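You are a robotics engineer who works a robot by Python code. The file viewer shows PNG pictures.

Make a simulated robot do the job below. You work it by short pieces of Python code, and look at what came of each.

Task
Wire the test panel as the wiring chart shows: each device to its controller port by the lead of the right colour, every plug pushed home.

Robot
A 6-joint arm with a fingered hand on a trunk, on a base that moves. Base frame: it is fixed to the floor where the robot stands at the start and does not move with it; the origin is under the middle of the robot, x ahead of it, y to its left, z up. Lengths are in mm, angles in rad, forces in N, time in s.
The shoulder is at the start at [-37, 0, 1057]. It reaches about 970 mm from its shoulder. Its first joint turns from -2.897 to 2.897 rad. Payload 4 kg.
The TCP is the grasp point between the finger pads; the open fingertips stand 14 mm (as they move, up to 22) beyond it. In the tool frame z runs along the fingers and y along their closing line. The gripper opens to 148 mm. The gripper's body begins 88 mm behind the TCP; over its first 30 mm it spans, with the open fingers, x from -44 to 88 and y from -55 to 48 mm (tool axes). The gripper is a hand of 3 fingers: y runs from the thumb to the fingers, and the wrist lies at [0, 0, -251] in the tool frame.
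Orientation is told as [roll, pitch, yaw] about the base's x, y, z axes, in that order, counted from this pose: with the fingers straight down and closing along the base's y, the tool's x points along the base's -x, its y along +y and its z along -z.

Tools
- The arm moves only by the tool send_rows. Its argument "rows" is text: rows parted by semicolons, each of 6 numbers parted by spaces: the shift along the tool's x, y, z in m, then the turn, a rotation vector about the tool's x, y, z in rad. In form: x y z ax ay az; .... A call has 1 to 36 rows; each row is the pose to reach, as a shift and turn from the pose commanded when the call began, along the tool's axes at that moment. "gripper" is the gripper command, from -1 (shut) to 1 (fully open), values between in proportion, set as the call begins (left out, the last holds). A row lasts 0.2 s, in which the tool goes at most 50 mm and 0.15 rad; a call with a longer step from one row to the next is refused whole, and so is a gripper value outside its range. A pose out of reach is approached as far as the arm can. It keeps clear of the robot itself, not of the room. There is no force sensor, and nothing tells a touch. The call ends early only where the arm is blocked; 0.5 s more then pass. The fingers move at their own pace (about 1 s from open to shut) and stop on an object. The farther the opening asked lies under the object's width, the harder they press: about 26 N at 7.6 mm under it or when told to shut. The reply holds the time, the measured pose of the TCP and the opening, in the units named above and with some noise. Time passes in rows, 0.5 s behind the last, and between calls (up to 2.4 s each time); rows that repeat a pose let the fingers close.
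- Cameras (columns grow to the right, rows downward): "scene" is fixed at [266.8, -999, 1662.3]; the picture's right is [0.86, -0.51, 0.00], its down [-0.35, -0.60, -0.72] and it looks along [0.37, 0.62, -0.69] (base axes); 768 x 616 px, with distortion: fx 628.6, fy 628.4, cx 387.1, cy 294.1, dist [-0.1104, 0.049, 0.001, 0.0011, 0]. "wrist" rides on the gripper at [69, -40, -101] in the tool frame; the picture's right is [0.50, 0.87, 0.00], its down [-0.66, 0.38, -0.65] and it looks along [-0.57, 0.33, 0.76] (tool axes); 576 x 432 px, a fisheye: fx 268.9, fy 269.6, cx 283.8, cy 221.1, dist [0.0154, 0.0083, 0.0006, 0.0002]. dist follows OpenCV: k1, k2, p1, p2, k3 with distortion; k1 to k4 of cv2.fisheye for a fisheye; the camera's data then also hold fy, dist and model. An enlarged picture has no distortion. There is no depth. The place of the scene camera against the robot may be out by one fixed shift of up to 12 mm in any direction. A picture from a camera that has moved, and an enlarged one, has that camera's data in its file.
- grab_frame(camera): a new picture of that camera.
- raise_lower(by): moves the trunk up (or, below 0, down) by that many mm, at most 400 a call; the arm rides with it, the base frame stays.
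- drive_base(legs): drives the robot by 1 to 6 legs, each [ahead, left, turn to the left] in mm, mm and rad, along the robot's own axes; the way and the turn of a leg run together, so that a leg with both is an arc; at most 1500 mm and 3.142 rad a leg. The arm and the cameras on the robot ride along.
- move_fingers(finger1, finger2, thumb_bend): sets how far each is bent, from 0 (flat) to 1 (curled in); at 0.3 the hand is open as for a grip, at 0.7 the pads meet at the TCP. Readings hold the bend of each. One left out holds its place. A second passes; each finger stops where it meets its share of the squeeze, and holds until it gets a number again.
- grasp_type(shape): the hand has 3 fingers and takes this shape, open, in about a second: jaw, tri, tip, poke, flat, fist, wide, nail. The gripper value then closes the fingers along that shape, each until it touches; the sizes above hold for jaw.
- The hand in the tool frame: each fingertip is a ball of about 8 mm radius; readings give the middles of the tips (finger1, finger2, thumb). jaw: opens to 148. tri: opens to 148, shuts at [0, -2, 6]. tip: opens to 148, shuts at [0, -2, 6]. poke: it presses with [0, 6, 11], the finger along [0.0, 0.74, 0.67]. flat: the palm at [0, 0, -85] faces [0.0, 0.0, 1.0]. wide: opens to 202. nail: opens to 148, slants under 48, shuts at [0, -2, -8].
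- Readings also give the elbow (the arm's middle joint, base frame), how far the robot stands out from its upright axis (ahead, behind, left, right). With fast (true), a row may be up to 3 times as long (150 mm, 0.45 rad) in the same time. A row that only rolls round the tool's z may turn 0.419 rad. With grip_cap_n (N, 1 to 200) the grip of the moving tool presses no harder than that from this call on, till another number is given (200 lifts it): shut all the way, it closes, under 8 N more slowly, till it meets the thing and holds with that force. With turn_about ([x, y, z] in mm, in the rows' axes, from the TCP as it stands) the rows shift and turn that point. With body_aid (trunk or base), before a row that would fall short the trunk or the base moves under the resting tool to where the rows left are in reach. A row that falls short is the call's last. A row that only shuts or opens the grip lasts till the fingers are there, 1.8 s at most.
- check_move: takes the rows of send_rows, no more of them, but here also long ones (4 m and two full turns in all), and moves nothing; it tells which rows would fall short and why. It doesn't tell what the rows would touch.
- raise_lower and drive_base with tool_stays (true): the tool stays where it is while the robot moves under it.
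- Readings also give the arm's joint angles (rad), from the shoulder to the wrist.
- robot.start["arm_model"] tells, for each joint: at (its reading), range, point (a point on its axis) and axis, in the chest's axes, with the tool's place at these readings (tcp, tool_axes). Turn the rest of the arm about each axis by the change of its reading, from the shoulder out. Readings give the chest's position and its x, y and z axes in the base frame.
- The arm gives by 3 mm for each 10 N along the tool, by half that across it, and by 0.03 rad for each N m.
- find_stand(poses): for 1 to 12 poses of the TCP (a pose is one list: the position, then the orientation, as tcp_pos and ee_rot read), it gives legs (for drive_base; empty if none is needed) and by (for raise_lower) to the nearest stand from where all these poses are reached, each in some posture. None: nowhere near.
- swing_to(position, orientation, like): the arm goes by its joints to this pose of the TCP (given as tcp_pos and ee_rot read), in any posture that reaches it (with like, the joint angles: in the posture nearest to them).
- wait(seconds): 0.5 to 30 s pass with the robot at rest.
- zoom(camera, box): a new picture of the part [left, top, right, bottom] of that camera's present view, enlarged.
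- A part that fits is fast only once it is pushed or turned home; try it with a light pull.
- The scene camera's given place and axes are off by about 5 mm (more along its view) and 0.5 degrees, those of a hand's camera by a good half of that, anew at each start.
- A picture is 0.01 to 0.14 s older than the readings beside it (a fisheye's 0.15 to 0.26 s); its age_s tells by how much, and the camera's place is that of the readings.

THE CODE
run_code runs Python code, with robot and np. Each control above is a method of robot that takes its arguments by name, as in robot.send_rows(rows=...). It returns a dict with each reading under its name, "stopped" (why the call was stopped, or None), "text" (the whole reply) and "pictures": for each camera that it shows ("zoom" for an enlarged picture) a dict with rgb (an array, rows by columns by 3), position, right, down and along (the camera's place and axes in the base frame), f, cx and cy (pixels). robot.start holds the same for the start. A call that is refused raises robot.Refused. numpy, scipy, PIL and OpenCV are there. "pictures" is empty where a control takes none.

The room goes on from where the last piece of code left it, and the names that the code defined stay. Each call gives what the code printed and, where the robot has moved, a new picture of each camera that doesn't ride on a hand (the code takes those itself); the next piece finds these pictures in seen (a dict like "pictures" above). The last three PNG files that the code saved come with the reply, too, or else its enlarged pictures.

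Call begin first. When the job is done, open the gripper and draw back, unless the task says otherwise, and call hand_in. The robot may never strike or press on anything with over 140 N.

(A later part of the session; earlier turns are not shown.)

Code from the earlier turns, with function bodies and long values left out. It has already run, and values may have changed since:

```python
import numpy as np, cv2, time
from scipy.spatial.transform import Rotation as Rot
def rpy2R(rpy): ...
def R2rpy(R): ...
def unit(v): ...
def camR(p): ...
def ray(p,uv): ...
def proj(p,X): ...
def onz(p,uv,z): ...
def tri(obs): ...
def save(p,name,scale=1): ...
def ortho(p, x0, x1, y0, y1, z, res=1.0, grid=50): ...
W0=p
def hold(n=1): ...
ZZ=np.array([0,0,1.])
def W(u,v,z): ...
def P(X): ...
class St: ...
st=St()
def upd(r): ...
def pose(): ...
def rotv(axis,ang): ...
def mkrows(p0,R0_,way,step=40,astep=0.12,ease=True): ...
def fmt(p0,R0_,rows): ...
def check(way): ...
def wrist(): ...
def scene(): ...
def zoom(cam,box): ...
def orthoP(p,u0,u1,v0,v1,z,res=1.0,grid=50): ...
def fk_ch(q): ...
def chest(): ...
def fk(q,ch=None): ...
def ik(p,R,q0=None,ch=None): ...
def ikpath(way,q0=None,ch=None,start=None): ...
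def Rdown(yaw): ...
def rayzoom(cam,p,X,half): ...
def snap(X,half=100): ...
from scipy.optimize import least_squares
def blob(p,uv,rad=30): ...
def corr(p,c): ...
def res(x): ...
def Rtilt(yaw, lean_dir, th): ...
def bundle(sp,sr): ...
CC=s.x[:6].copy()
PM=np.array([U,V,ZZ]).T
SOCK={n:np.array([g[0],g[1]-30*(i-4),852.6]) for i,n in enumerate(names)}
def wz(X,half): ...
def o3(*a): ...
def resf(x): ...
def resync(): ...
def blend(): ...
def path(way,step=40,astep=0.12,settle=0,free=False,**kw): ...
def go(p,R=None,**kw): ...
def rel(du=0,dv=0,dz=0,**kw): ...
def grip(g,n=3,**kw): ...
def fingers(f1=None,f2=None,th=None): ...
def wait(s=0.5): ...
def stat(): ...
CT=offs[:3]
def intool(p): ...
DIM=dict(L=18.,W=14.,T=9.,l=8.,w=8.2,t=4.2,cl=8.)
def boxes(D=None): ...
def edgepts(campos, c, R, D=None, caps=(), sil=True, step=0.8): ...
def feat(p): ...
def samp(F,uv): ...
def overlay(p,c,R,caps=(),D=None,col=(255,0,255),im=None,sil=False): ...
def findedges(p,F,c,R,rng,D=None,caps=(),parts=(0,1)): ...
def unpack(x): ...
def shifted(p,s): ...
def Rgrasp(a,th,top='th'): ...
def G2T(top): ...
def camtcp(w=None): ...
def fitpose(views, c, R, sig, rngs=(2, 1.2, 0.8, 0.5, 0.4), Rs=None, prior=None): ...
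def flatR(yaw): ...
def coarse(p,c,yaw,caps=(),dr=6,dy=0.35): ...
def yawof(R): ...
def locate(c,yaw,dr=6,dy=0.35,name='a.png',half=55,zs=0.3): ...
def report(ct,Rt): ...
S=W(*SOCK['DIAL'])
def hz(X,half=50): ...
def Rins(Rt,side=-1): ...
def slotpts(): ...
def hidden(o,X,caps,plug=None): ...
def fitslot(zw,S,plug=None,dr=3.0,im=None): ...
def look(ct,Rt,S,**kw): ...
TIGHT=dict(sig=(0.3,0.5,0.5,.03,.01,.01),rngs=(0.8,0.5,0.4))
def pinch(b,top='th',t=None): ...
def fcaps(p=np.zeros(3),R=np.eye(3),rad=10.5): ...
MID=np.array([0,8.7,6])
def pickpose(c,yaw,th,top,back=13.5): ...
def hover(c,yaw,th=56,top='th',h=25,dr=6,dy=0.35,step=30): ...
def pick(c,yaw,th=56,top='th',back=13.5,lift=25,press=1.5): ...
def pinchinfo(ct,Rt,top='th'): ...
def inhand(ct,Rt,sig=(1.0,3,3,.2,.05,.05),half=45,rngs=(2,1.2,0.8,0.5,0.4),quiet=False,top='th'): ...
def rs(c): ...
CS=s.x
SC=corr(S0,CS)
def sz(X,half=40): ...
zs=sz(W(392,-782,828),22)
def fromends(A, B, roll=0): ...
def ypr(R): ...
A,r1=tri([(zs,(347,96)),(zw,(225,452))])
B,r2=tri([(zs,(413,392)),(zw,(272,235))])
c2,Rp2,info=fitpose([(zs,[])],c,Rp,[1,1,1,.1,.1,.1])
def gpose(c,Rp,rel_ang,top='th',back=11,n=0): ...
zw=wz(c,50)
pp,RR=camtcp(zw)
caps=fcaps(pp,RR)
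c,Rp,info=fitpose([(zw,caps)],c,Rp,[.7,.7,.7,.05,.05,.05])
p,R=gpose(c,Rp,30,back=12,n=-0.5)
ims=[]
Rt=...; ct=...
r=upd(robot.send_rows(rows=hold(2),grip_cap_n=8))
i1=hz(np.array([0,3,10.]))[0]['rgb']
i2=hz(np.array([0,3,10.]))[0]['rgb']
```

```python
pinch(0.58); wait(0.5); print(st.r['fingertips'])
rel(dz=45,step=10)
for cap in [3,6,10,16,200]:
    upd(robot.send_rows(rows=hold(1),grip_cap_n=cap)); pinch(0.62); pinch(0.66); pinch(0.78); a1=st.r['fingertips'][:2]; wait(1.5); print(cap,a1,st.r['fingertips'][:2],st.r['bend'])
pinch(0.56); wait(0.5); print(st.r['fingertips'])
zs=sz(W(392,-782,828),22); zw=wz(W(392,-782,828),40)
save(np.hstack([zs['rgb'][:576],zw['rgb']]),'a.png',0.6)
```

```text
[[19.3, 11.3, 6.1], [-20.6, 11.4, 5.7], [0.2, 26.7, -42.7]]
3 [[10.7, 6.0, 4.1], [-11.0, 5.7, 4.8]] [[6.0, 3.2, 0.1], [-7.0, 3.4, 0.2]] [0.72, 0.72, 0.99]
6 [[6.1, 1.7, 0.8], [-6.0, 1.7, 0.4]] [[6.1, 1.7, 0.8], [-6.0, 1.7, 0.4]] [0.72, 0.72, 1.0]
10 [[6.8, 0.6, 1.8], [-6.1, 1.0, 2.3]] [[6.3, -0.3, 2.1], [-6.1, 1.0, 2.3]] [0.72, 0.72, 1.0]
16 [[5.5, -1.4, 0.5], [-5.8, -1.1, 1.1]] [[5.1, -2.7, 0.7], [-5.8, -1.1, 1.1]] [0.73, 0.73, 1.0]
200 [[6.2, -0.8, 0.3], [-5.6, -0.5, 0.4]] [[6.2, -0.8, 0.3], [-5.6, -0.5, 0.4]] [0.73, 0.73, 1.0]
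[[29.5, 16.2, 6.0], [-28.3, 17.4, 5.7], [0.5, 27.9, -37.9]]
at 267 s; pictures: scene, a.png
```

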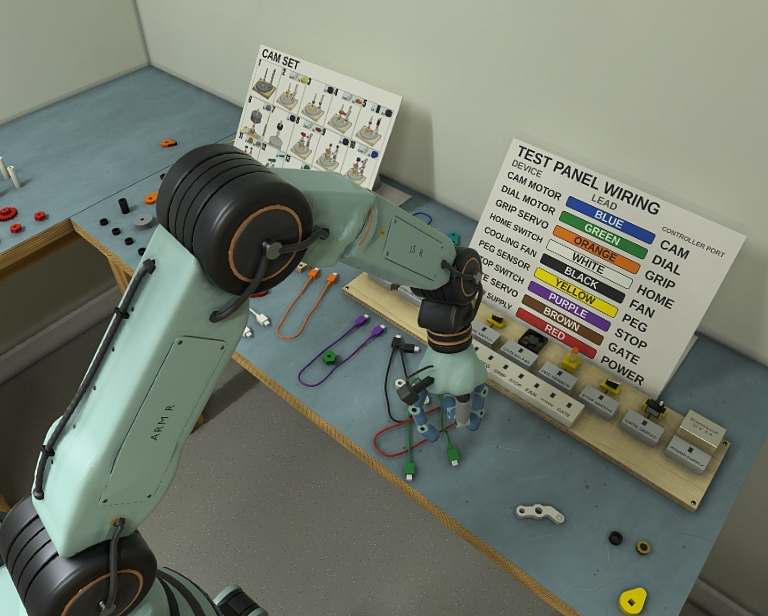

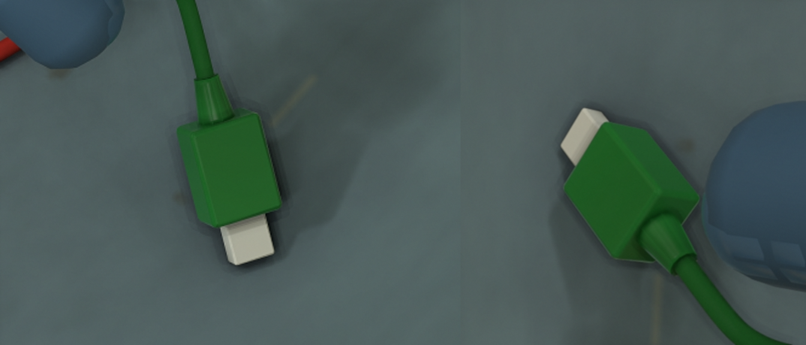

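```python
def cap(n): upd(robot.send_rows(rows=hold(1),grip_cap_n=n))
def multifit(views,c,R,sig,n=12,sp=2.0,sr=0.15,Rs=None,seed=0,want=0.93):
    rg=np.random.default_rng(seed); best=None
    for i in range(n):
        k=0 if i==0 else 1
        c1=c+k*rg.normal(size=3)*sp; R1=Rot.from_rotvec(k*rg.normal(size=3)*sr).as_matrix()@R
        try: c2,R2,info=fitpose(views,c1,R1,sig,rngs=(3,2,1.5,1,0.7,0.5,0.4),Rs=Rs,prior=(c,R))
        except Exception as e: continue
        sc=info['good']*min(1,info['n']/45)
        if best is None or sc>best[0]: best=(sc,c2,R2,info)
        if sc>=want: break
    return best[1:]
pp,RR=camtcp(zw); c,Rp,info=multifit([(zw,fcaps(pp,RR))],c,Rp,[2,2,1,.2,.2,.2]); print(P(c),ypr(Rp),info)
p,R=gpose(c,Rp,30,back=11.5,n=-0.5); go(p+ZZ*20,R); pinch(0.6); go(p,R,step=6); wait(0.5)
ct=R.T@(c-p); Rt=R.T@Rp; ims=[]
def inhand2(ct,Rt,top='th',sig=(1.5,3,3,.2,.2,.2),**kw):
    zt,zw=hz(ct-3*Rt[:,0],45); caps=fcaps(rad=10); Rg=G2T(top)
    c2,R2,info=multifit([(zt,caps)],ct,Rt,sig,Rs=Rg,**kw)
    st.im=overlay(zt,c2,R2,caps); st.zt=zt; st.zw=zw; st.info=info; cg=Rg.T@c2; RG=Rg.T@R2
    print('sh',cg.round(2),'ang',round(np.degrees(np.arctan2(-RG[1,0],RG[2,0])),1),'ax_x',RG[0,0].round(3),'n_x',RG[0,2].round(3),'tip',(cg+8*RG[:,0]).round(2),info,end=' '); pinchinfo(c2,R2,top)
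    return c2,R2
pinch(0.645); cap(6); pinch(0.75); wait(1); print(st.r['fingertips'][:2]); ct,Rt=inhand2(ct,Rt); ims.append(st.im)
rel(dz=12,step=4); print(st.r['fingertips'][:2]); ct,Rt=inhand2(ct,Rt); ims.append(st.im)
for n in [9,12]:
    cap(n); wait(1); print(n,st.r['fingertips'][:2]); pinch(0.75); wait(1); print(n,st.r['fingertips'][:2]); ct,Rt=inhand2(ct,Rt); ims.append(st.im)
save(np.hstack(ims),'a.png',0.6)
```

```text
[ 389.592 -787.244  825.01 ] [-2.104  0.692 -0.008] {'n': 108, 'good': 1.0}
[[13.6, 6.6, 4.8], [-14.5, 7.0, 5.6]]
sh [-1.17  1.41 14.04] ang 28.1 ax_x 0.011 n_x 0.003 tip [-1.09 -2.36 21.1 ] {'n': 81, 'good': 1.0} tips in plug frame [[-10.4, -14.9, -0.2], [-10.2, 13.2, -1.0]]
[[13.6, 6.6, 4.8], [-14.5, 7.0, 5.6]]
sh [-1.27  1.39 14.16] ang 28.6 ax_x 0.012 n_x 0.003 tip [-1.17 -2.44 21.18] {'n': 79, 'good': 0.97} tips in plug frame [[-10.5, -15.0, -0.0], [-10.4, 13.1, -0.9]]
9 [[13.6, 6.6, 4.8], [-14.5, 7.0, 5.6]]
9 [[13.5, 7.0, 5.2], [-14.0, 5.9, 4.5]]
sh [-1.36  0.26 14.64] ang 28.2 ax_x 0.029 n_x -0.032 tip [-1.13 -3.52 21.69] {'n': 76, 'good': 0.97} tips in plug frame [[-11.1, -15.1, -2.0], [-12.0, 12.3, 0.2]]
12 [[13.5, 7.0, 5.2], [-14.0, 5.9, 4.5]]
12 [[12.0, 3.9, 5.6], [-13.0, 5.1, 5.1]]
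sh [-1.51 -1.4  14.24] ang 29.0 ax_x 0.027 n_x -0.084 tip [-1.29 -5.28 21.23] {'n': 71, 'good': 1.0} tips in plug frame [[-9.8, -13.7, -1.6], [-11.5, 11.3, -0.3]]
at 281 s; pictures: scene, a.png
```

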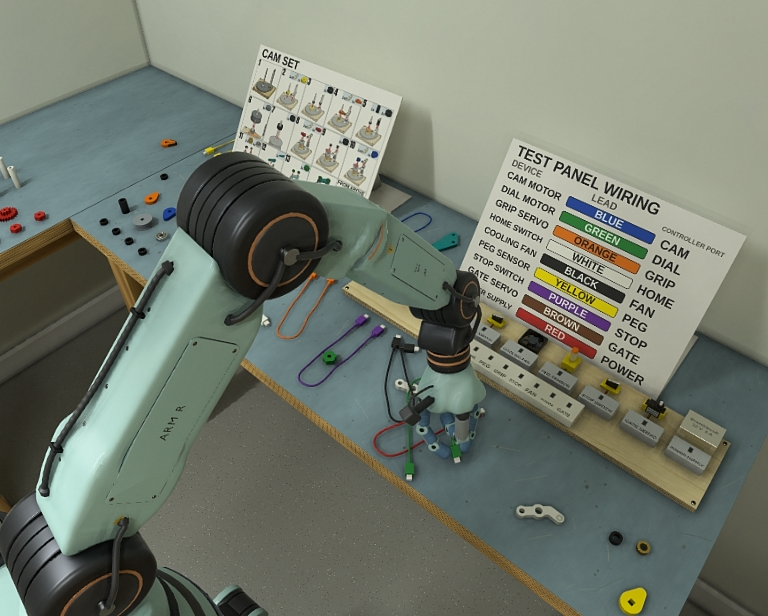

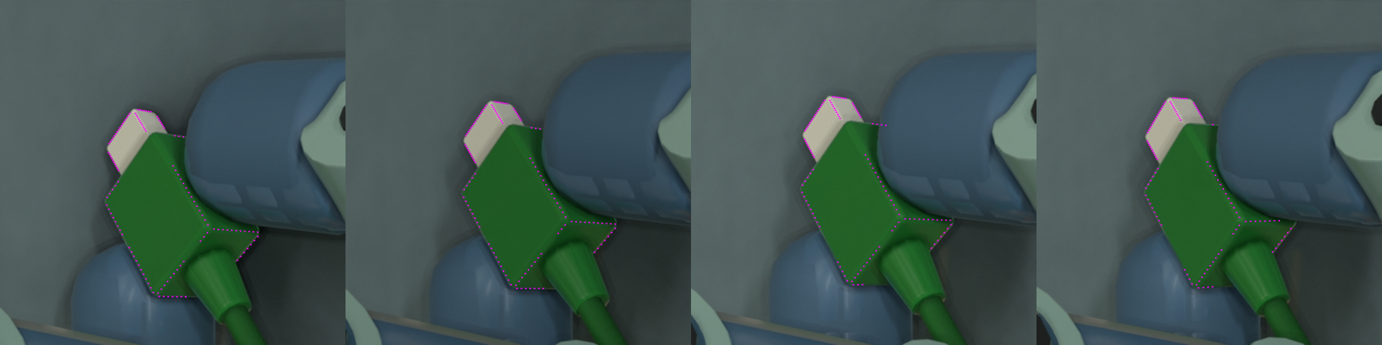

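```python
Ri=Rins(Rt); tip=ct+8*Rt[:,0]
path([(st.cmd[0]+W(0,20,50),st.cmd[1]),(W(450,-700,930),Ri),(S+ZZ*35-Ri@tip,Ri)],step=18,astep=0.08); wait(0.5); stat()
ct,Rt=inhand2(ct,Rt,sig=(1,2,2,.15,.08,.08))
ims=[]
for h in [10,6]:
    Ri=Rins(Rt); tip=ct+8*Rt[:,0]
    go(S+ZZ*h-Ri@tip,Ri,step=15); wait(0.5)
    ct,Rt=look(ct,Rt,S,**TIGHT); ims.append(st.im)
save(np.hstack(ims),'a.png')
```

```text
t 287.3 cmd [ 570.9 -641.1  908.7] err [1.2 0.1 0.5] q [ 0.19  0.71  0.    1.2   0.6   1.16 -1.96] w 37.9 bend [0.68, 0.67, 1.0] tips [[12.0, 3.9, 5.6], [-13.0, 5.1, 5.1], [0.2, 27.2, -41.9]]
sh [-1.53 -1.75 13.85] ang 31.8 ax_x 0.031 n_x -0.088 tip [-1.28 -5.96 20.64] {'n': 72, 'good': 0.93} tips in plug frame [[-9.6, -13.7, -1.7], [-11.4, 11.2, -0.2]]
sh [-1.63 -1.63 14.09] ang 31.2 ax_x 0.028 n_x -0.088 tip [-1.4  -5.77 20.93] {'n': 71, 'good': 0.93}
slot-nom [-0.92 -0.4   0.  ] 42 0.77 tip-slot [0.15 2.43 8.85] tipcmd-S [0.15 0.3  9.86] lean [-0.002  0.008] twist 0.002
sh [-1.57 -1.58 14.21] ang 30.3 ax_x 0.032 n_x -0.09 tip [-1.32 -5.61 21.11] {'n': 71, 'good': 1.0}
slot-nom [-0.56  0.24  0.  ] 42 0.7 tip-slot [-1.15  0.78  7.14] tipcmd-S [-0.06  0.24  5.92] lean [-0.004  0.012] twist 0.006
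at 290 s; pictures: scene, a.png
```

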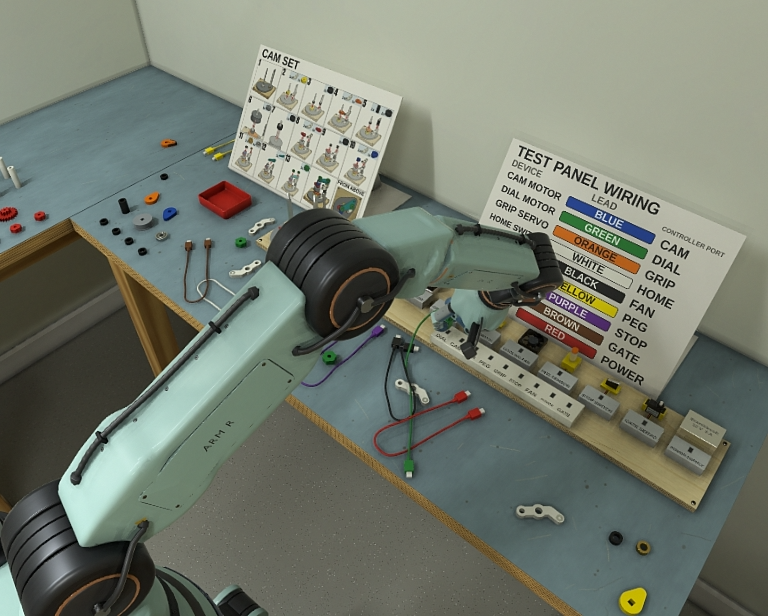

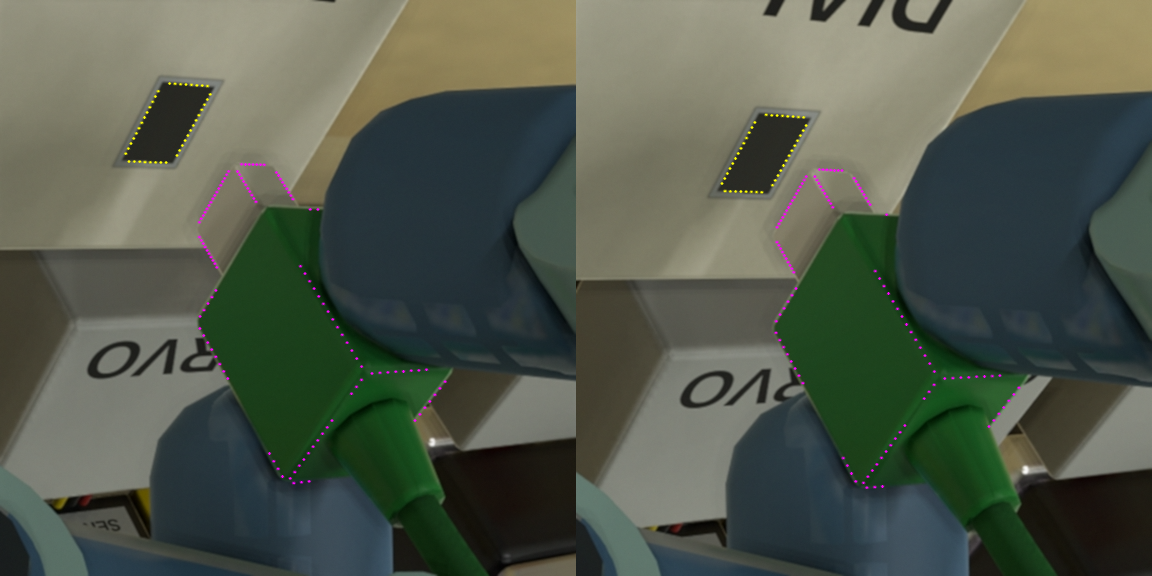

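```python
z=corr(zoom('wrist',[100,30,400,330]),CC); im=z['rgb'].copy()
for k,X in SOCK.items():
    u,v=proj(z,W(*X)); 
    if 0<u<576 and 0<v<576: cv2.drawMarker(im,(int(u),int(v)),(255,0,255),0,7,1)
save(np.hstack([im,cv2.resize(wrist()['rgb'],(768,576))]),'a.png')
```

```text
at 290 s; pictures: a.png
```

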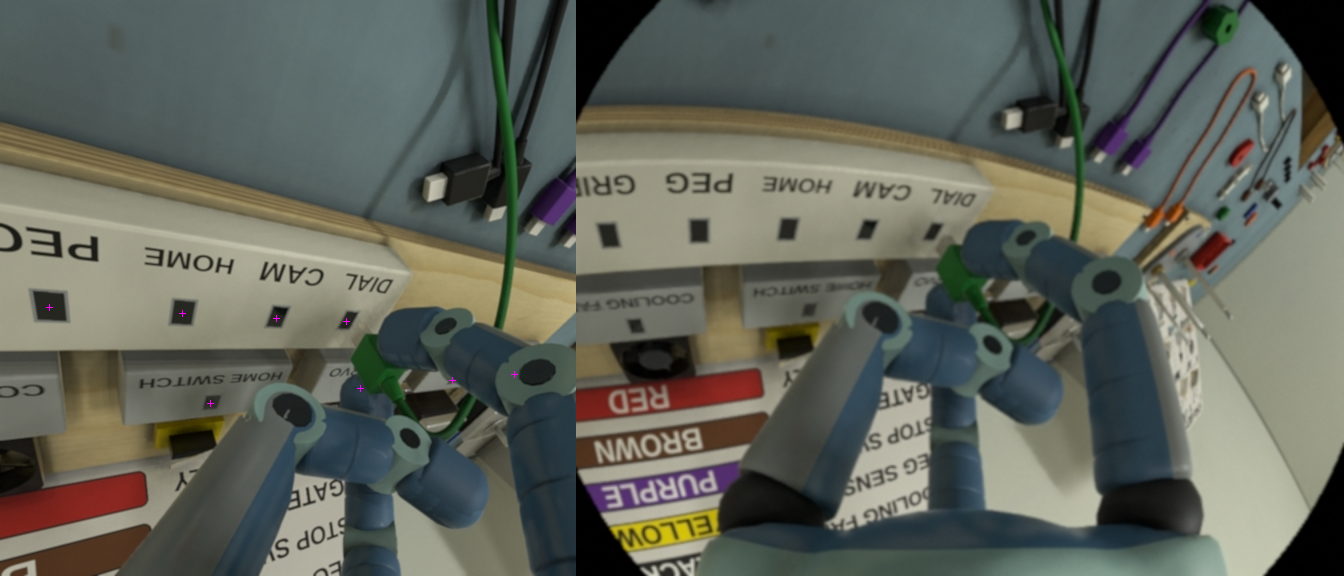

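```python
lib10=r'''
def cap(n): upd(robot.send_rows(rows=hold(1),grip_cap_n=n))
def gpose(c,Rp,rel_ang,top='th',back=11,n=0):
    R=Rp@Rgrasp(np.array([1.,0,0]),np.radians(90-rel_ang),top); pin=c+Rp@np.array([-back,0,n])
    return pin-R@(G2T(top)@MID),R
def multifit(views,c,R,sig,n=12,sp=2.0,sr=0.15,Rs=None,seed=0,want=0.93):
    rg=np.random.default_rng(seed); best=None
    for i in range(n):
        k=0 if i==0 else 1
        c1=c+k*rg.normal(size=3)*sp; R1=Rot.from_rotvec(k*rg.normal(size=3)*sr).as_matrix()@R
        try: c2,R2,info=fitpose(views,c1,R1,sig,rngs=(3,2,1.5,1,0.7,0.5,0.4),Rs=Rs,prior=(c,R))
        except Exception as e: continue
        sc=info['good']*min(1,info['n']/45)
        if best is None or sc>best[0]: best=(sc,c2,R2,info)
        if sc>=want: break
    return best[1:]
def inhand2(ct,Rt,top='th',sig=(1.5,3,3,.2,.2,.2),**kw):
    zt,zw=hz(ct-3*Rt[:,0],45); caps=fcaps(rad=10); Rg=G2T(top)
    c2,R2,info=multifit([(zt,caps)],ct,Rt,sig,Rs=Rg,**kw)
    st.im=overlay(zt,c2,R2,caps); st.zt=zt; st.zw=zw; st.info=info; cg=Rg.T@c2; RG=Rg.T@R2
    print('sh',cg.round(2),'ang',round(np.degrees(np.arctan2(-RG[1,0],RG[2,0])),1),'ax_x',RG[0,0].round(3),'n_x',RG[0,2].round(3),info,end=' '); pinchinfo(c2,R2,top)
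    return c2,R2
def fromends(A,B,roll=0):
    a=unit(B-A); w=unit(np.cross(ZZ,a)); R=np.array([a,w,np.cross(a,w)]).T@rotv([1,0,0],roll)
    return (B-8*a+A+26*a)/2,R
def ypr(R): return np.round(Rot.from_matrix(PM.T@R).as_euler('ZYX'),3)
def sz(X,half=40):
    uv=proj(SC,X); return corr(zoom('scene',[uv[0]-half*1.25,uv[1]-half,uv[0]+half*1.25,uv[1]+half]),CS)
def setcam(p,pos,R):
    q=dict(p); q['position']=pos; q['right'],q['down'],q['along']=R.T; return q
def campnp(z0,target=None,plug=None,nmax=6):
    # z0: a corrected wrist picture of the present pose; returns camera position and axes fixed on the visible slots
    w=setcam(W0,z0['position'],camR(z0)); p,R=camtcp(z0); caps=fcaps(p,R,12.0); cand=[]
    pl=None if plug is None else (p+R@plug[0],R@plug[1])
    for k,X in SOCK.items():
        if k in PLUGGED: continue
        X=W(*X); uv=proj(w,X); d=X-w['position']
        if k!=target:
            if np.hypot(uv[0]-284,uv[1]-221)>250 or not(35<uv[1]<345) or np.linalg.norm(d)>230 or -d[2]/np.linalg.norm(d)<0.4: continue
            if hidden(w['position'],X+slotpts()[0],caps,pl).any(): continue
        cand.append((0 if k==target else np.linalg.norm(d),k,X,uv))
    ob=[]
    for _,k,X,uv in sorted(cand,key=lambda a:a[0])[:nmax]:
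        z=z0 if k==target else corr(zoom('wrist',[uv[0]-33,uv[1]-33,uv[0]+33,uv[1]+33]),CC)
        c,n,sc=fitslot(z,X,plug)
        if n>=14 and sc>0.35: ob.append((k,X,unit(c-w['position'])))
    def rf(x):
        M=Rot.from_rotvec(x[3:]).as_matrix()
        e=np.concatenate([np.cross(M@d,X-w['position']-x[:3]) for k,X,d in ob]+[np.zeros(0)])/0.06
        return np.r_[np.sign(e)*np.sqrt(4*np.log1p(e*e/4)),x[:3]/0.9,x[3:]/0.002]
    def rf0(x):
        M=Rot.from_rotvec(x[3:]).as_matrix()
        return np.r_[np.concatenate([np.cross(M@d,X-w['position']-x[:3]) for k,X,d in ob]+[np.zeros(0)])/0.1,x[:3]/0.9,x[3:]/0.002]
    s=least_squares(rf0,np.zeros(6),x_scale=[1,1,1,.01,.01,.01]); s=least_squares(rf,s.x,x_scale=[1,1,1,.01,.01,.01])
    st.pnp=dict(n=len(ob),rms=round(float(np.sqrt(np.mean(rf0(s.x)[:-6]**2))*0.1),2) if ob else None,d=P(s.x[:3]).round(1).tolist(),tgt=any(k==target for k,_,_ in ob))
    return w['position']+s.x[:3],Rot.from_rotvec(s.x[3:]).as_matrix()@camR(z0)
TIGHT=dict(sig=(0.3,0.5,0.5,.03,.01,.01),rngs=(0.8,0.5,0.4))
def look(ct,Rt,name,top='th',fit=True):
    S=W(*SOCK[name])
    c2,R2=inhand(ct,Rt,quiet=True,top=top,**TIGHT)
    if fit: ct,Rt=c2,R2
    pos,Rc=campnp(st.zw,name,(ct,Rt)); z=setcam(st.zw,pos,Rc); p,R=camtcp(z)
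    X,N=slotpts()
    for u,v in proj(z,S+X): cv2.circle(st.im,(int(round(u*8)),int(round(v*8))),6,(255,255,0),-1,cv2.LINE_AA,3)
    tip=ct+8*Rt[:,0]; Rw=PM.T@R@Rt; st.d=P(p+R@tip-S); st.dc=P(st.cmd[0]+st.cmd[1]@tip-S); st.Rm=R; st.Rw=Rw
    print('tip',st.d.round(2),'cmd',st.dc.round(2),'diff',(st.d-st.dc).round(2),'lean',Rw[:2,0].round(3),'tw',Rw[0,2].round(3),'tipT',(G2T(top).T@tip).round(2),st.info['good'],st.pnp)
    return ct,Rt
'''
open('lib10.py','w').write(lib10); exec(lib10)
PLUGGED=set()
t0=time.time(); ims=[]
ct,Rt=look(ct,Rt,'DIAL'); print(time.time()-t0)
rel(-st.d[0],-st.d[1],-(st.d[2]-4)); wait(0.5); ct,Rt=look(ct,Rt,'DIAL'); ims.append(st.im)
rel(-st.d[0],-st.d[1],-(st.d[2]-2)); wait(0.5); ct,Rt=look(ct,Rt,'DIAL'); ims.append(st.im)
save(np.hstack([i[60:360,100:400] for i in ims]),'a.png',2)
```

```text
tip [-1.14  0.87  7.08] cmd [-0.1   0.23  5.96] diff [-1.04  0.64  1.13] lean [-0.007  0.017] tw 0.008 tipT [-1.28 -5.6  21.08] 1.0 {'n': 6, 'rms': 0.02, 'd': [0.6, -0.2, -0.1], 'tgt': True}
12.215530633926392
tip [-0.05 -0.25  3.97] cmd [ 0.99 -0.66  2.85] diff [-1.04  0.41  1.12] lean [-0.012  0.015] tw 0.011 tipT [-1.23 -5.64 21.08] 1.0 {'n': 6, 'rms': 0.02, 'd': [-0.2, -0.6, 0.1], 'tgt': True}
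tip [-0.11 -0.23  1.89] cmd [ 1.04 -0.4   0.87] diff [-1.16  0.17  1.02] lean [-0.014  0.013] tw 0.013 tipT [-1.23 -5.64 21.1 ] 1.0 {'n': 5, 'rms': 0.02, 'd': [1.4, -0.1, 1.3], 'tgt': False}
at 292 s; pictures: scene, a.png
```

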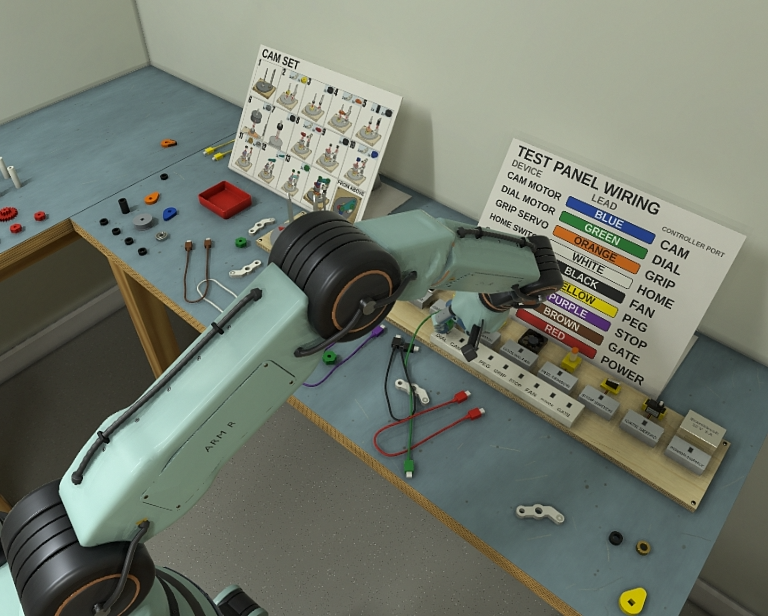

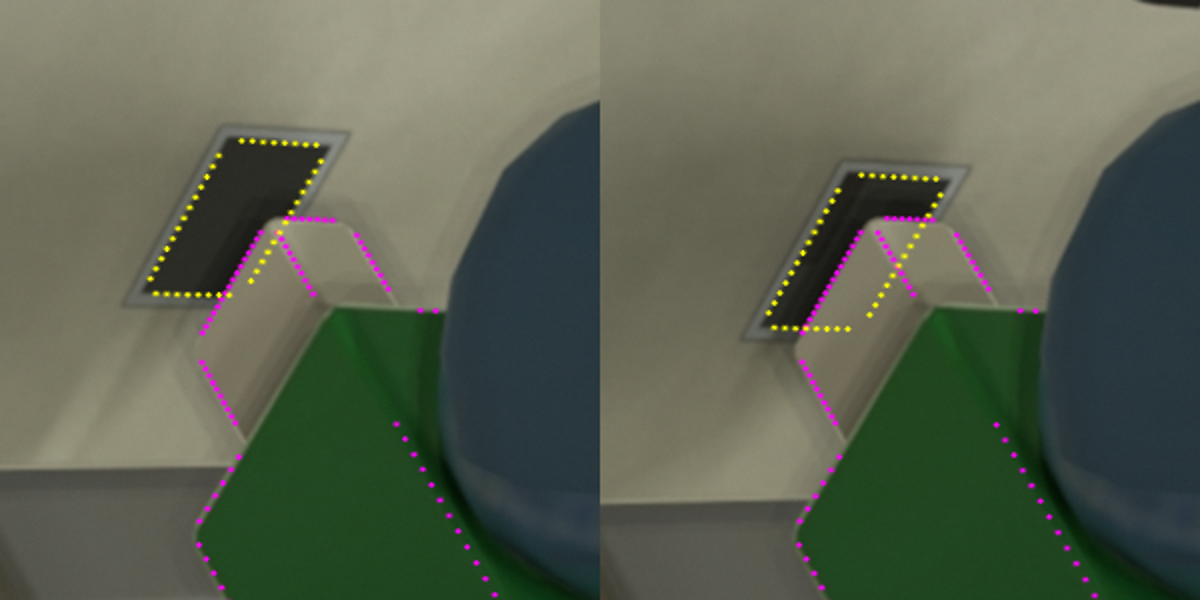

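```python
ims=[]
rel(0.1,0.2,-2.0); wait(0.5); ct,Rt=look(ct,Rt,'DIAL',fit=False); ims.append(st.im)
rel(0,0,-1.7); wait(0.5); ct,Rt=look(ct,Rt,'DIAL',fit=False); ims.append(st.im)
save(np.hstack([i[60:360,100:400] for i in ims]),'a.png',2); stat()
```

```text
tip [-0.09 -0.37 -0.59] cmd [ 1.14 -0.2  -1.13] diff [-1.23 -0.17  0.55] lean [-0.014  0.014] tw 0.013 tipT [-1.23 -5.64 21.1 ] 0.89 {'n': 5, 'rms': 0.03, 'd': [-0.7, 0.1, 1.8], 'tgt': False}
tip [-0.59  0.13 -1.98] cmd [ 1.14 -0.2  -2.83] diff [-1.73  0.33  0.86] lean [-0.015  0.014] tw 0.014 tipT [-1.23 -5.64 21.1 ] 0.81 {'n': 5, 'rms': 0.02, 'd': [-0.7, -0.3, 1.0], 'tgt': False}
t 299.8 cmd [ 572.  -641.7  870.7] err [-0.6 -0.6 -0.1] q [ 0.2   0.78  0.    1.21  0.65  1.12 -2.03] w 36.9 bend [0.69, 0.68, 1.0] tips [[10.6, 4.2, 3.6], [-12.3, 5.0, 4.2], [-0.4, 26.2, -41.8]]
at 301 s; pictures: scene, a.png
```

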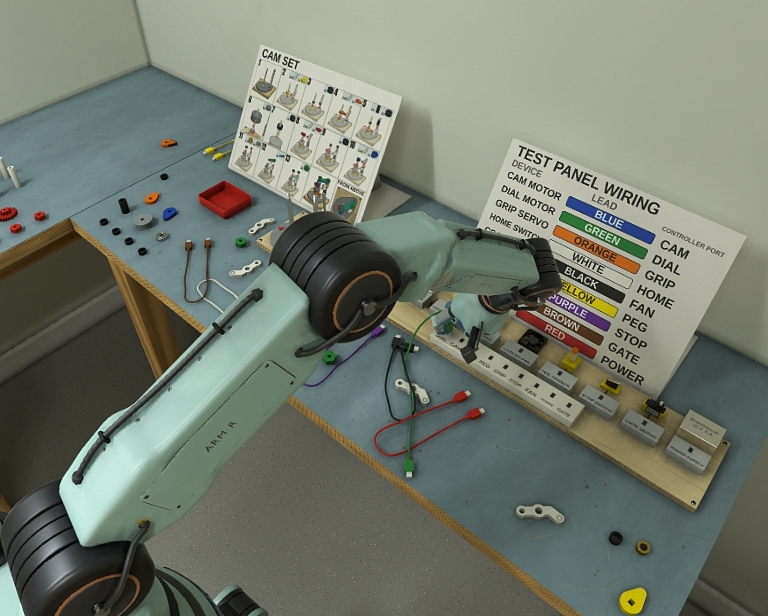

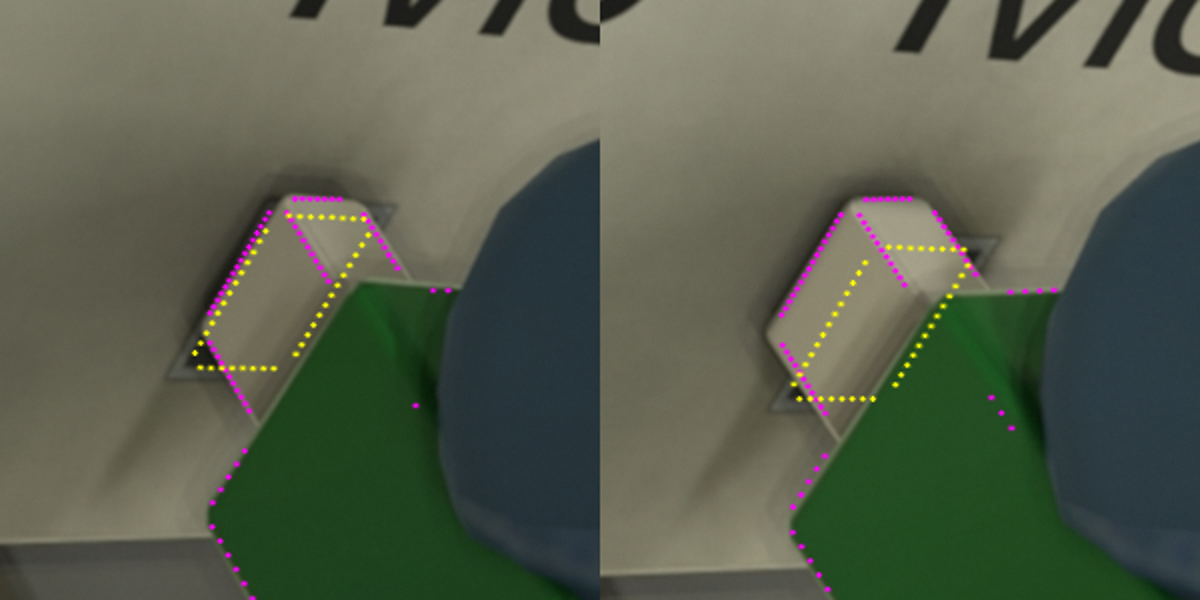

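```python
c2,R2=inhand2(ct,Rt,sig=(1.5,2,2,.15,.1,.1)); i1=st.im
pos,Rc=campnp(st.zw,'DIAL',(c2,R2)); z=setcam(st.zw,pos,Rc); p,R=camtcp(z)
tipw=p+R@(c2+8*R2[:,0]); d=unit(tipw-pos); k=(S[2]-tipw[2])/d[2]; print(P(tipw-S),P(d),k,P(tipw+k*d-S), (PM.T@R@R2).round(3))
rel(dz=6,step=6); wait(0.5); stat(); ct,Rt=inhand2(ct,Rt,sig=(1.5,2,2,.15,.1,.1))
save(np.hstack([i1,st.im]),'a.png')
```

```text
sh [ 0.19 -3.2  11.91] ang 39.2 ax_x 0.046 n_x -0.047 {'n': 74, 'good': 0.99} tips in plug frame [[-10.6, -10.9, -1.0], [-11.7, 12.0, -0.9]]
[-2.612 -3.525 -0.895] [ 0.549  0.591 -0.591] -1.5155339667645067 [-3.444 -4.42   0.   ] [[-0.031  0.999 -0.04 ]
 [-0.14  -0.044 -0.989]
 [-0.99  -0.026  0.141]]
t 302.3 cmd [ 572.  -641.7  876.7] err [-0.1  0.6 -0.2] q [ 0.2   0.77  0.    1.21  0.64  1.13 -2.02] w 37.0 bend [0.69, 0.68, 1.0] tips [[10.6, 4.2, 3.6], [-12.3, 5.0, 4.2], [-0.4, 26.2, -41.8]]
sh [ 0.05 -3.1  12.32] ang 39.3 ax_x 0.064 n_x -0.09 {'n': 69, 'good': 1.0} tips in plug frame [[-10.7, -11.2, -1.1], [-12.2, 11.6, -0.1]]
at 302 s; pictures: scene, a.png
```

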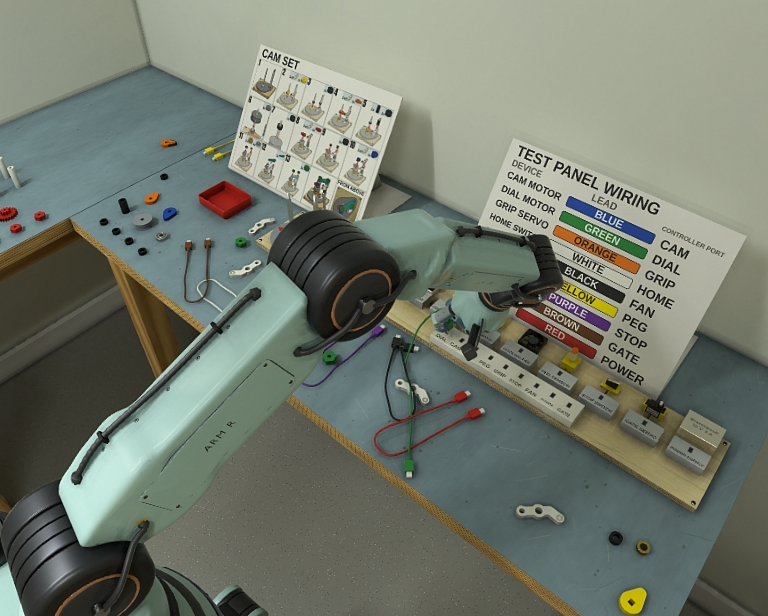

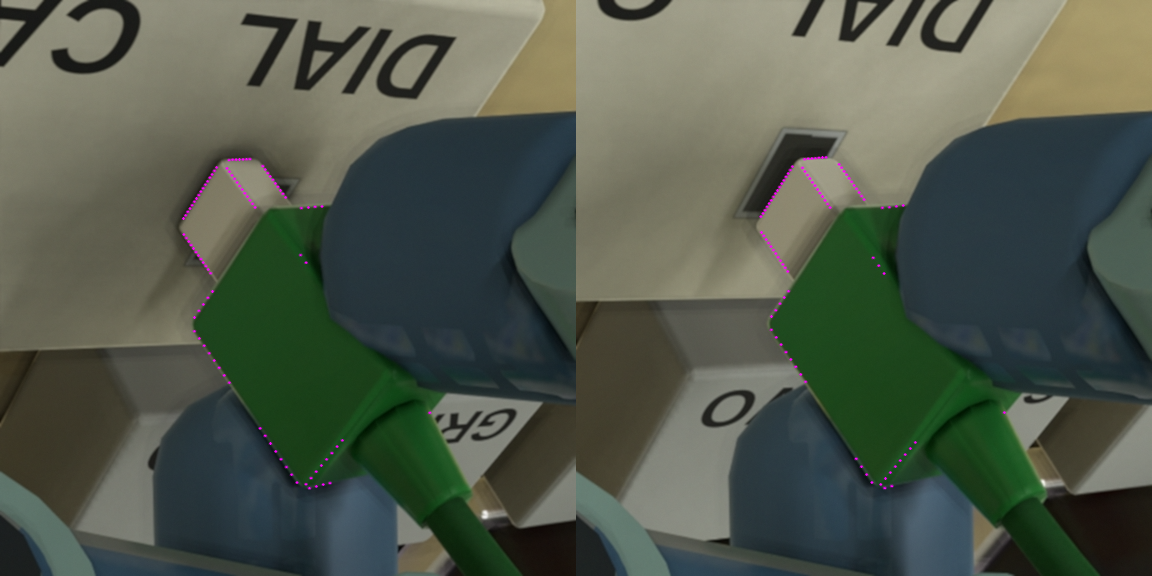

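```python
DIM0=dict(DIM); 
for k in DIM: DIM[k]=DIM0[k]*0.986
def avgfit(ct,Rt,top='th',n=3):
    cs=[];rv=[]
    for i in range(n):
        zt,zw=hz(ct-4*Rt[:,0]+np.random.randn(3),38+3*i); caps=fcaps(rad=10)
        c2,R2,info=fitpose([(zt,caps)],ct,Rt,(3,3,3,.1,.1,.1),rngs=(0.8,0.5,0.4,0.4))
        cs.append(c2); rv.append(Rot.from_matrix(R2@Rt.T).as_rotvec())
    cs=np.array(cs); print('avgfit sd',cs.std(0).round(2),np.std(rv,0).round(3),info)
    return cs.mean(0),Rot.from_rotvec(np.mean(rv,0)).as_matrix()@Rt
rel(dz=10)
Ri=Rins(Rt); tip=ct+8*Rt[:,0]
go(S+W(-1,0,25)-Ri@tip,Ri,step=15); wait(0.5)
ct,Rt=avgfit(ct+(CT-ct)*0.014,Rt); print(ct); pinchinfo(ct,Rt)
Ri=Rins(Rt); tip=ct+8*Rt[:,0]
go(S+W(1,0,6)-Ri@tip,Ri,step=15); wait(0.5)
ct,Rt=avgfit(ct,Rt); print(ct)
ct,Rt=look(ct,Rt,'DIAL'); ims=[]
rel(-st.d[0],-st.d[1],-(st.d[2]-1.5)); wait(0.5); ct,Rt=look(ct,Rt,'DIAL'); ims.append(st.im)
rel(-st.d[0],-st.d[1],-(st.d[2]-0.3)); wait(0.5); ct,Rt=look(ct,Rt,'DIAL',fit=False); ims.append(st.im)
rel(0,0,-1.0); wait(0.5); ct,Rt=look(ct,Rt,'DIAL',fit=False); ims.append(st.im)
save(np.hstack([i[60:360,100:400] for i in ims]),'a.png',1.6)
```

```text
avgfit sd [0.08 0.02 0.14] [0.    0.003 0.002] {'n': 83, 'good': 0.96}
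[ 0.997 -3.734 10.578]
tips in plug frame [[-9.9, -10.0, -2.5], [-11.1, 12.9, -1.8]]
avgfit sd [0.02 0.01 0.03] [0.002 0.002 0.003] {'n': 84, 'good': 0.96}
[ 1.112 -3.772 10.417]
tip [-0.07  0.7   6.8 ] cmd [0.96 0.03 6.08] diff [-1.03  0.67  0.73] lean [0.003 0.014] tw 0.015 tipT [ 1.45 -8.73 16.71] 0.96 {'n': 5, 'rms': 0.02, 'd': [0.1, 0.6, 0.7], 'tgt': True}
tip [-0.3  -0.72  1.84] cmd [ 0.89 -0.64  0.74] diff [-1.18 -0.08  1.1 ] lean [-0.004  0.016] tw 0.013 tipT [ 1.6  -8.73 16.75] 0.99 {'n': 4, 'rms': 0.02, 'd': [-0.5, -0.7, -0.8], 'tgt': True}
tip [0.37 0.52 0.48] cmd [ 1.18  0.08 -0.8 ] diff [-0.81  0.44  1.28] lean [-0.004  0.016] tw 0.014 tipT [ 1.6  -8.73 16.75] 0.99 {'n': 4, 'rms': 0.02, 'd': [-1.1, 0.5, -0.2], 'tgt': True}
tip [ 0.37  0.46 -0.32] cmd [ 1.18  0.08 -1.8 ] diff [-0.81  0.38  1.48] lean [-0.004  0.015] tw 0.014 tipT [ 1.6  -8.73 16.75] 0.99 {'n': 5, 'rms': 0.02, 'd': [-0.2, -0.6, 1.2], 'tgt': True}
at 308 s; pictures: scene, a.png
```

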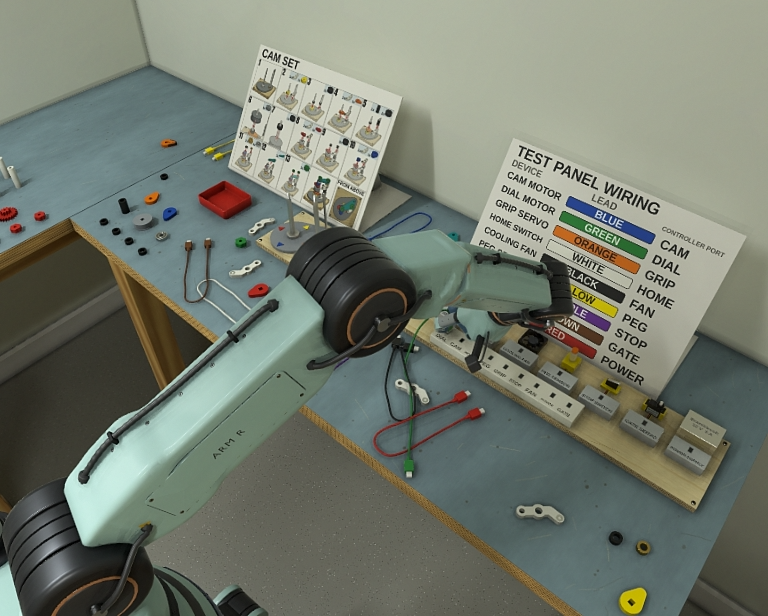

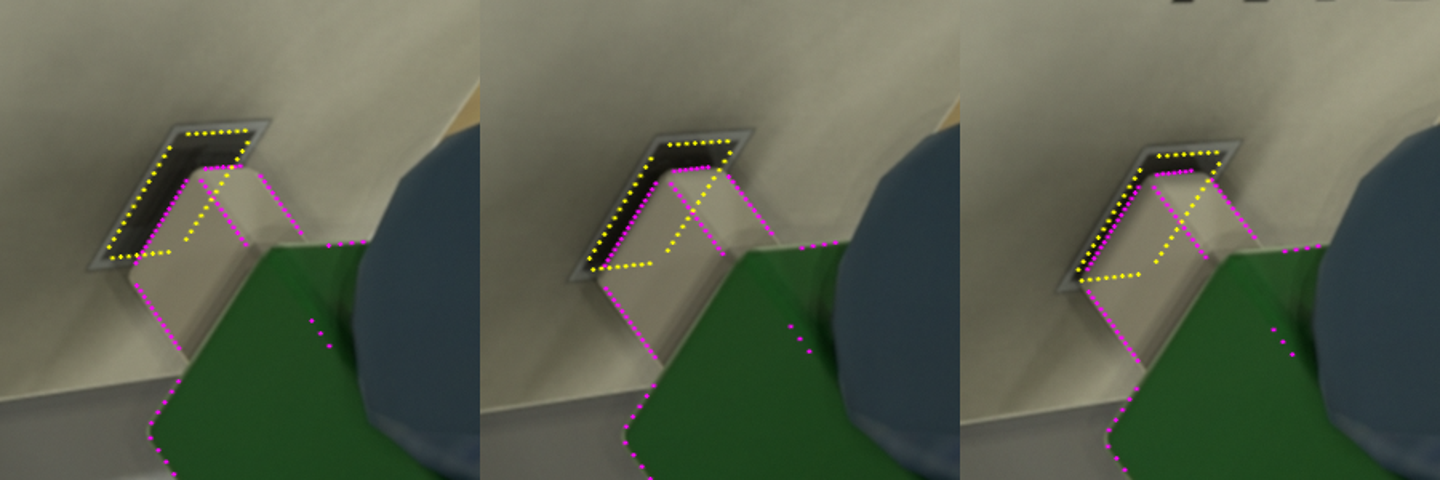

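```python
ims=[]
rel(0,0,0.8); rel(-0.6,-0.4,0); wait(0.5); ct,Rt=look(ct,Rt,'DIAL',fit=False); ims.append(st.im)
rel(0,0,-1.3); wait(0.5); ct,Rt=look(ct,Rt,'DIAL',fit=False); ims.append(st.im)
rel(0,0,-1.0); wait(0.5); ct,Rt=look(ct,Rt,'DIAL',fit=False); ims.append(st.im)
save(np.hstack([i[60:360,100:400] for i in ims]),'a.png',1.6); stat()
```

```text
tip [-0.49  0.45 -0.24] cmd [ 0.58 -0.32 -1.  ] diff [-1.08  0.77  0.75] lean [-0.003  0.016] tw 0.014 tipT [ 1.6  -8.73 16.75] 0.99 {'n': 5, 'rms': 0.01, 'd': [-0.0, 0.2, 1.1], 'tgt': True}
tip [-0.49  0.37 -0.83] cmd [ 0.58 -0.32 -2.3 ] diff [-1.08  0.7   1.46] lean [-0.003  0.017] tw 0.015 tipT [ 1.6  -8.73 16.75] 0.94 {'n': 5, 'rms': 0.01, 'd': [-0.4, -0.9, 0.8], 'tgt': True}
tip [-0.63  0.19 -1.53] cmd [ 0.58 -0.32 -3.3 ] diff [-1.21  0.51  1.76] lean [-0.003  0.016] tw 0.014 tipT [ 1.6  -8.73 16.75] 0.96 {'n': 5, 'rms': 0.02, 'd': [0.0, -0.7, 0.5], 'tgt': True}
t 311.7 cmd [ 574.1 -639.8  867.8] err [-0.4 -0.8  0.6] q [ 0.24  0.82  0.    1.19  0.8   1.19 -2.15] w 36.8 bend [0.69, 0.68, 1.0] tips [[10.6, 4.2, 3.6], [-12.3, 5.0, 4.2], [0.2, 27.2, -41.1]]
at 312 s; pictures: scene, a.png
```

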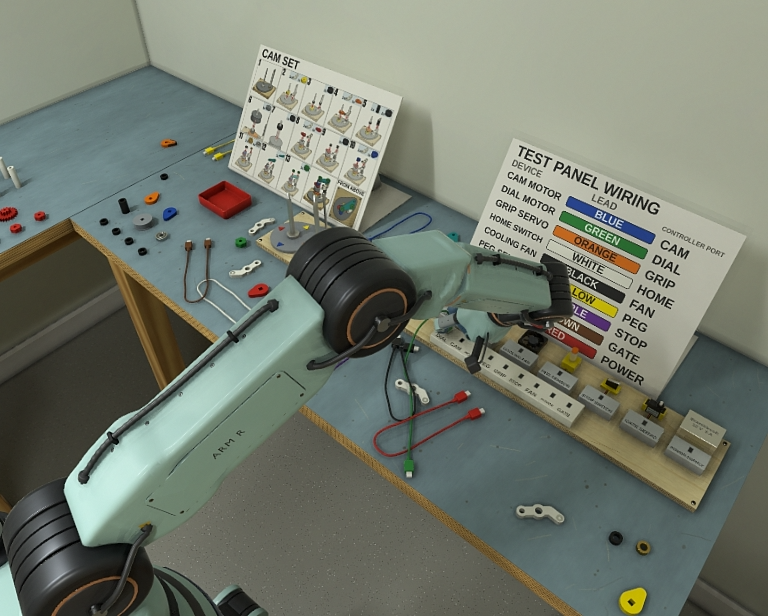

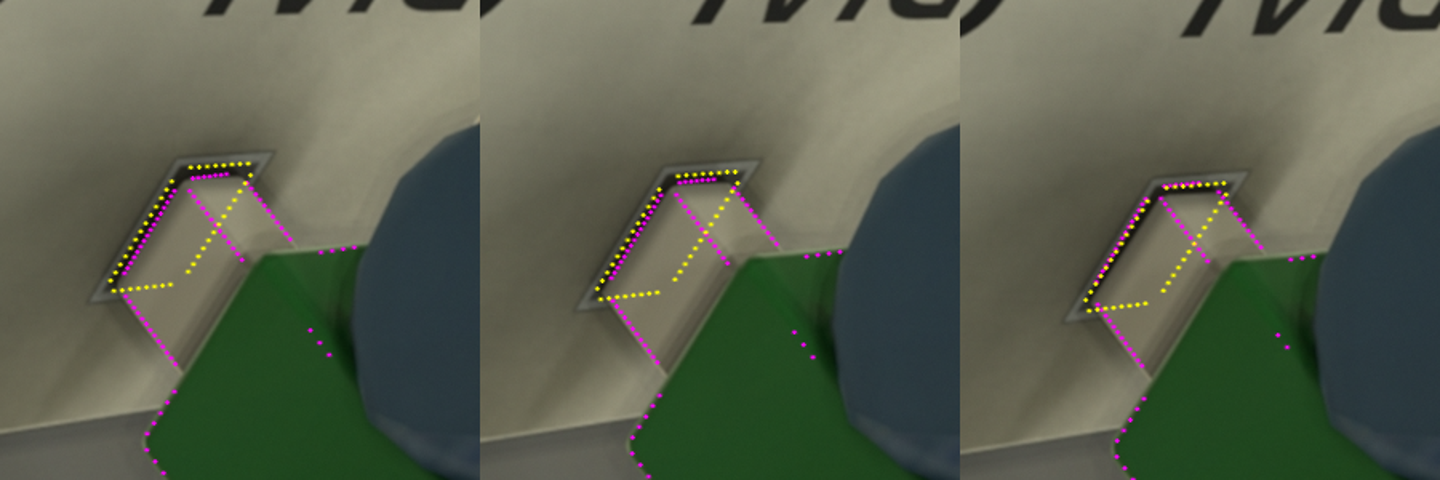

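```python
ims=[]
for i in range(3):
    rel(0,0,-2.0); wait(0.5); ct,Rt=look(ct,Rt,'DIAL'); ims.append(st.im); print(st.r['fingertips'][:2])
save(np.hstack([i[100:500,100:500] for i in ims]),'a.png',1.2); stat()
```

```text
tip [-0.44 -0.71 -3.03] cmd [ 0.78 -1.13 -5.19] diff [-1.23  0.42  2.16] lean [ 0.002 -0.056] tw 0.011 tipT [ 1.34 -9.28 16.17] 0.59 {'n': 5, 'rms': 0.02, 'd': [0.2, -1.1, 1.3], 'tgt': True}
[[10.6, 4.2, 3.6], [-12.3, 5.0, 4.2]]
tip [-0.43 -1.09 -5.27] cmd [ 0.98 -1.42 -6.94] diff [-1.41  0.33  1.68] lean [ 0.002 -0.061] tw 0.011 tipT [ 1.1  -9.34 15.82] 0.36 {'n': 4, 'rms': 0.02, 'd': [-0.0, -0.2, 0.8], 'tgt': False}
[[10.2, 5.6, 4.5], [-10.8, 5.9, 4.7]]
tip [-0.43 -1.19 -7.13] cmd [ 1.17 -1.44 -8.36] diff [-1.6   0.25  1.23] lean [-0.001 -0.046] tw 0.012 tipT [ 0.89 -8.98 15.37] 0.23 {'n': 3, 'rms': 0.01, 'd': [-1.4, 0.6, 1.2], 'tgt': False}
[[10.2, 5.6, 4.5], [-10.2, 4.5, 3.6]]
t 315.1 cmd [ 574.1 -639.8  861.8] err [-0.8 -0.9 -1.2] q [ 0.24  0.83  0.    1.19  0.8   1.18 -2.16] w 37.2 bend [0.69, 0.69, 1.0] tips [[10.2, 5.6, 4.5], [-10.2, 4.5, 3.6], [-0.3, 26.6, -42.9]]
at 315 s; pictures: scene, a.png
```

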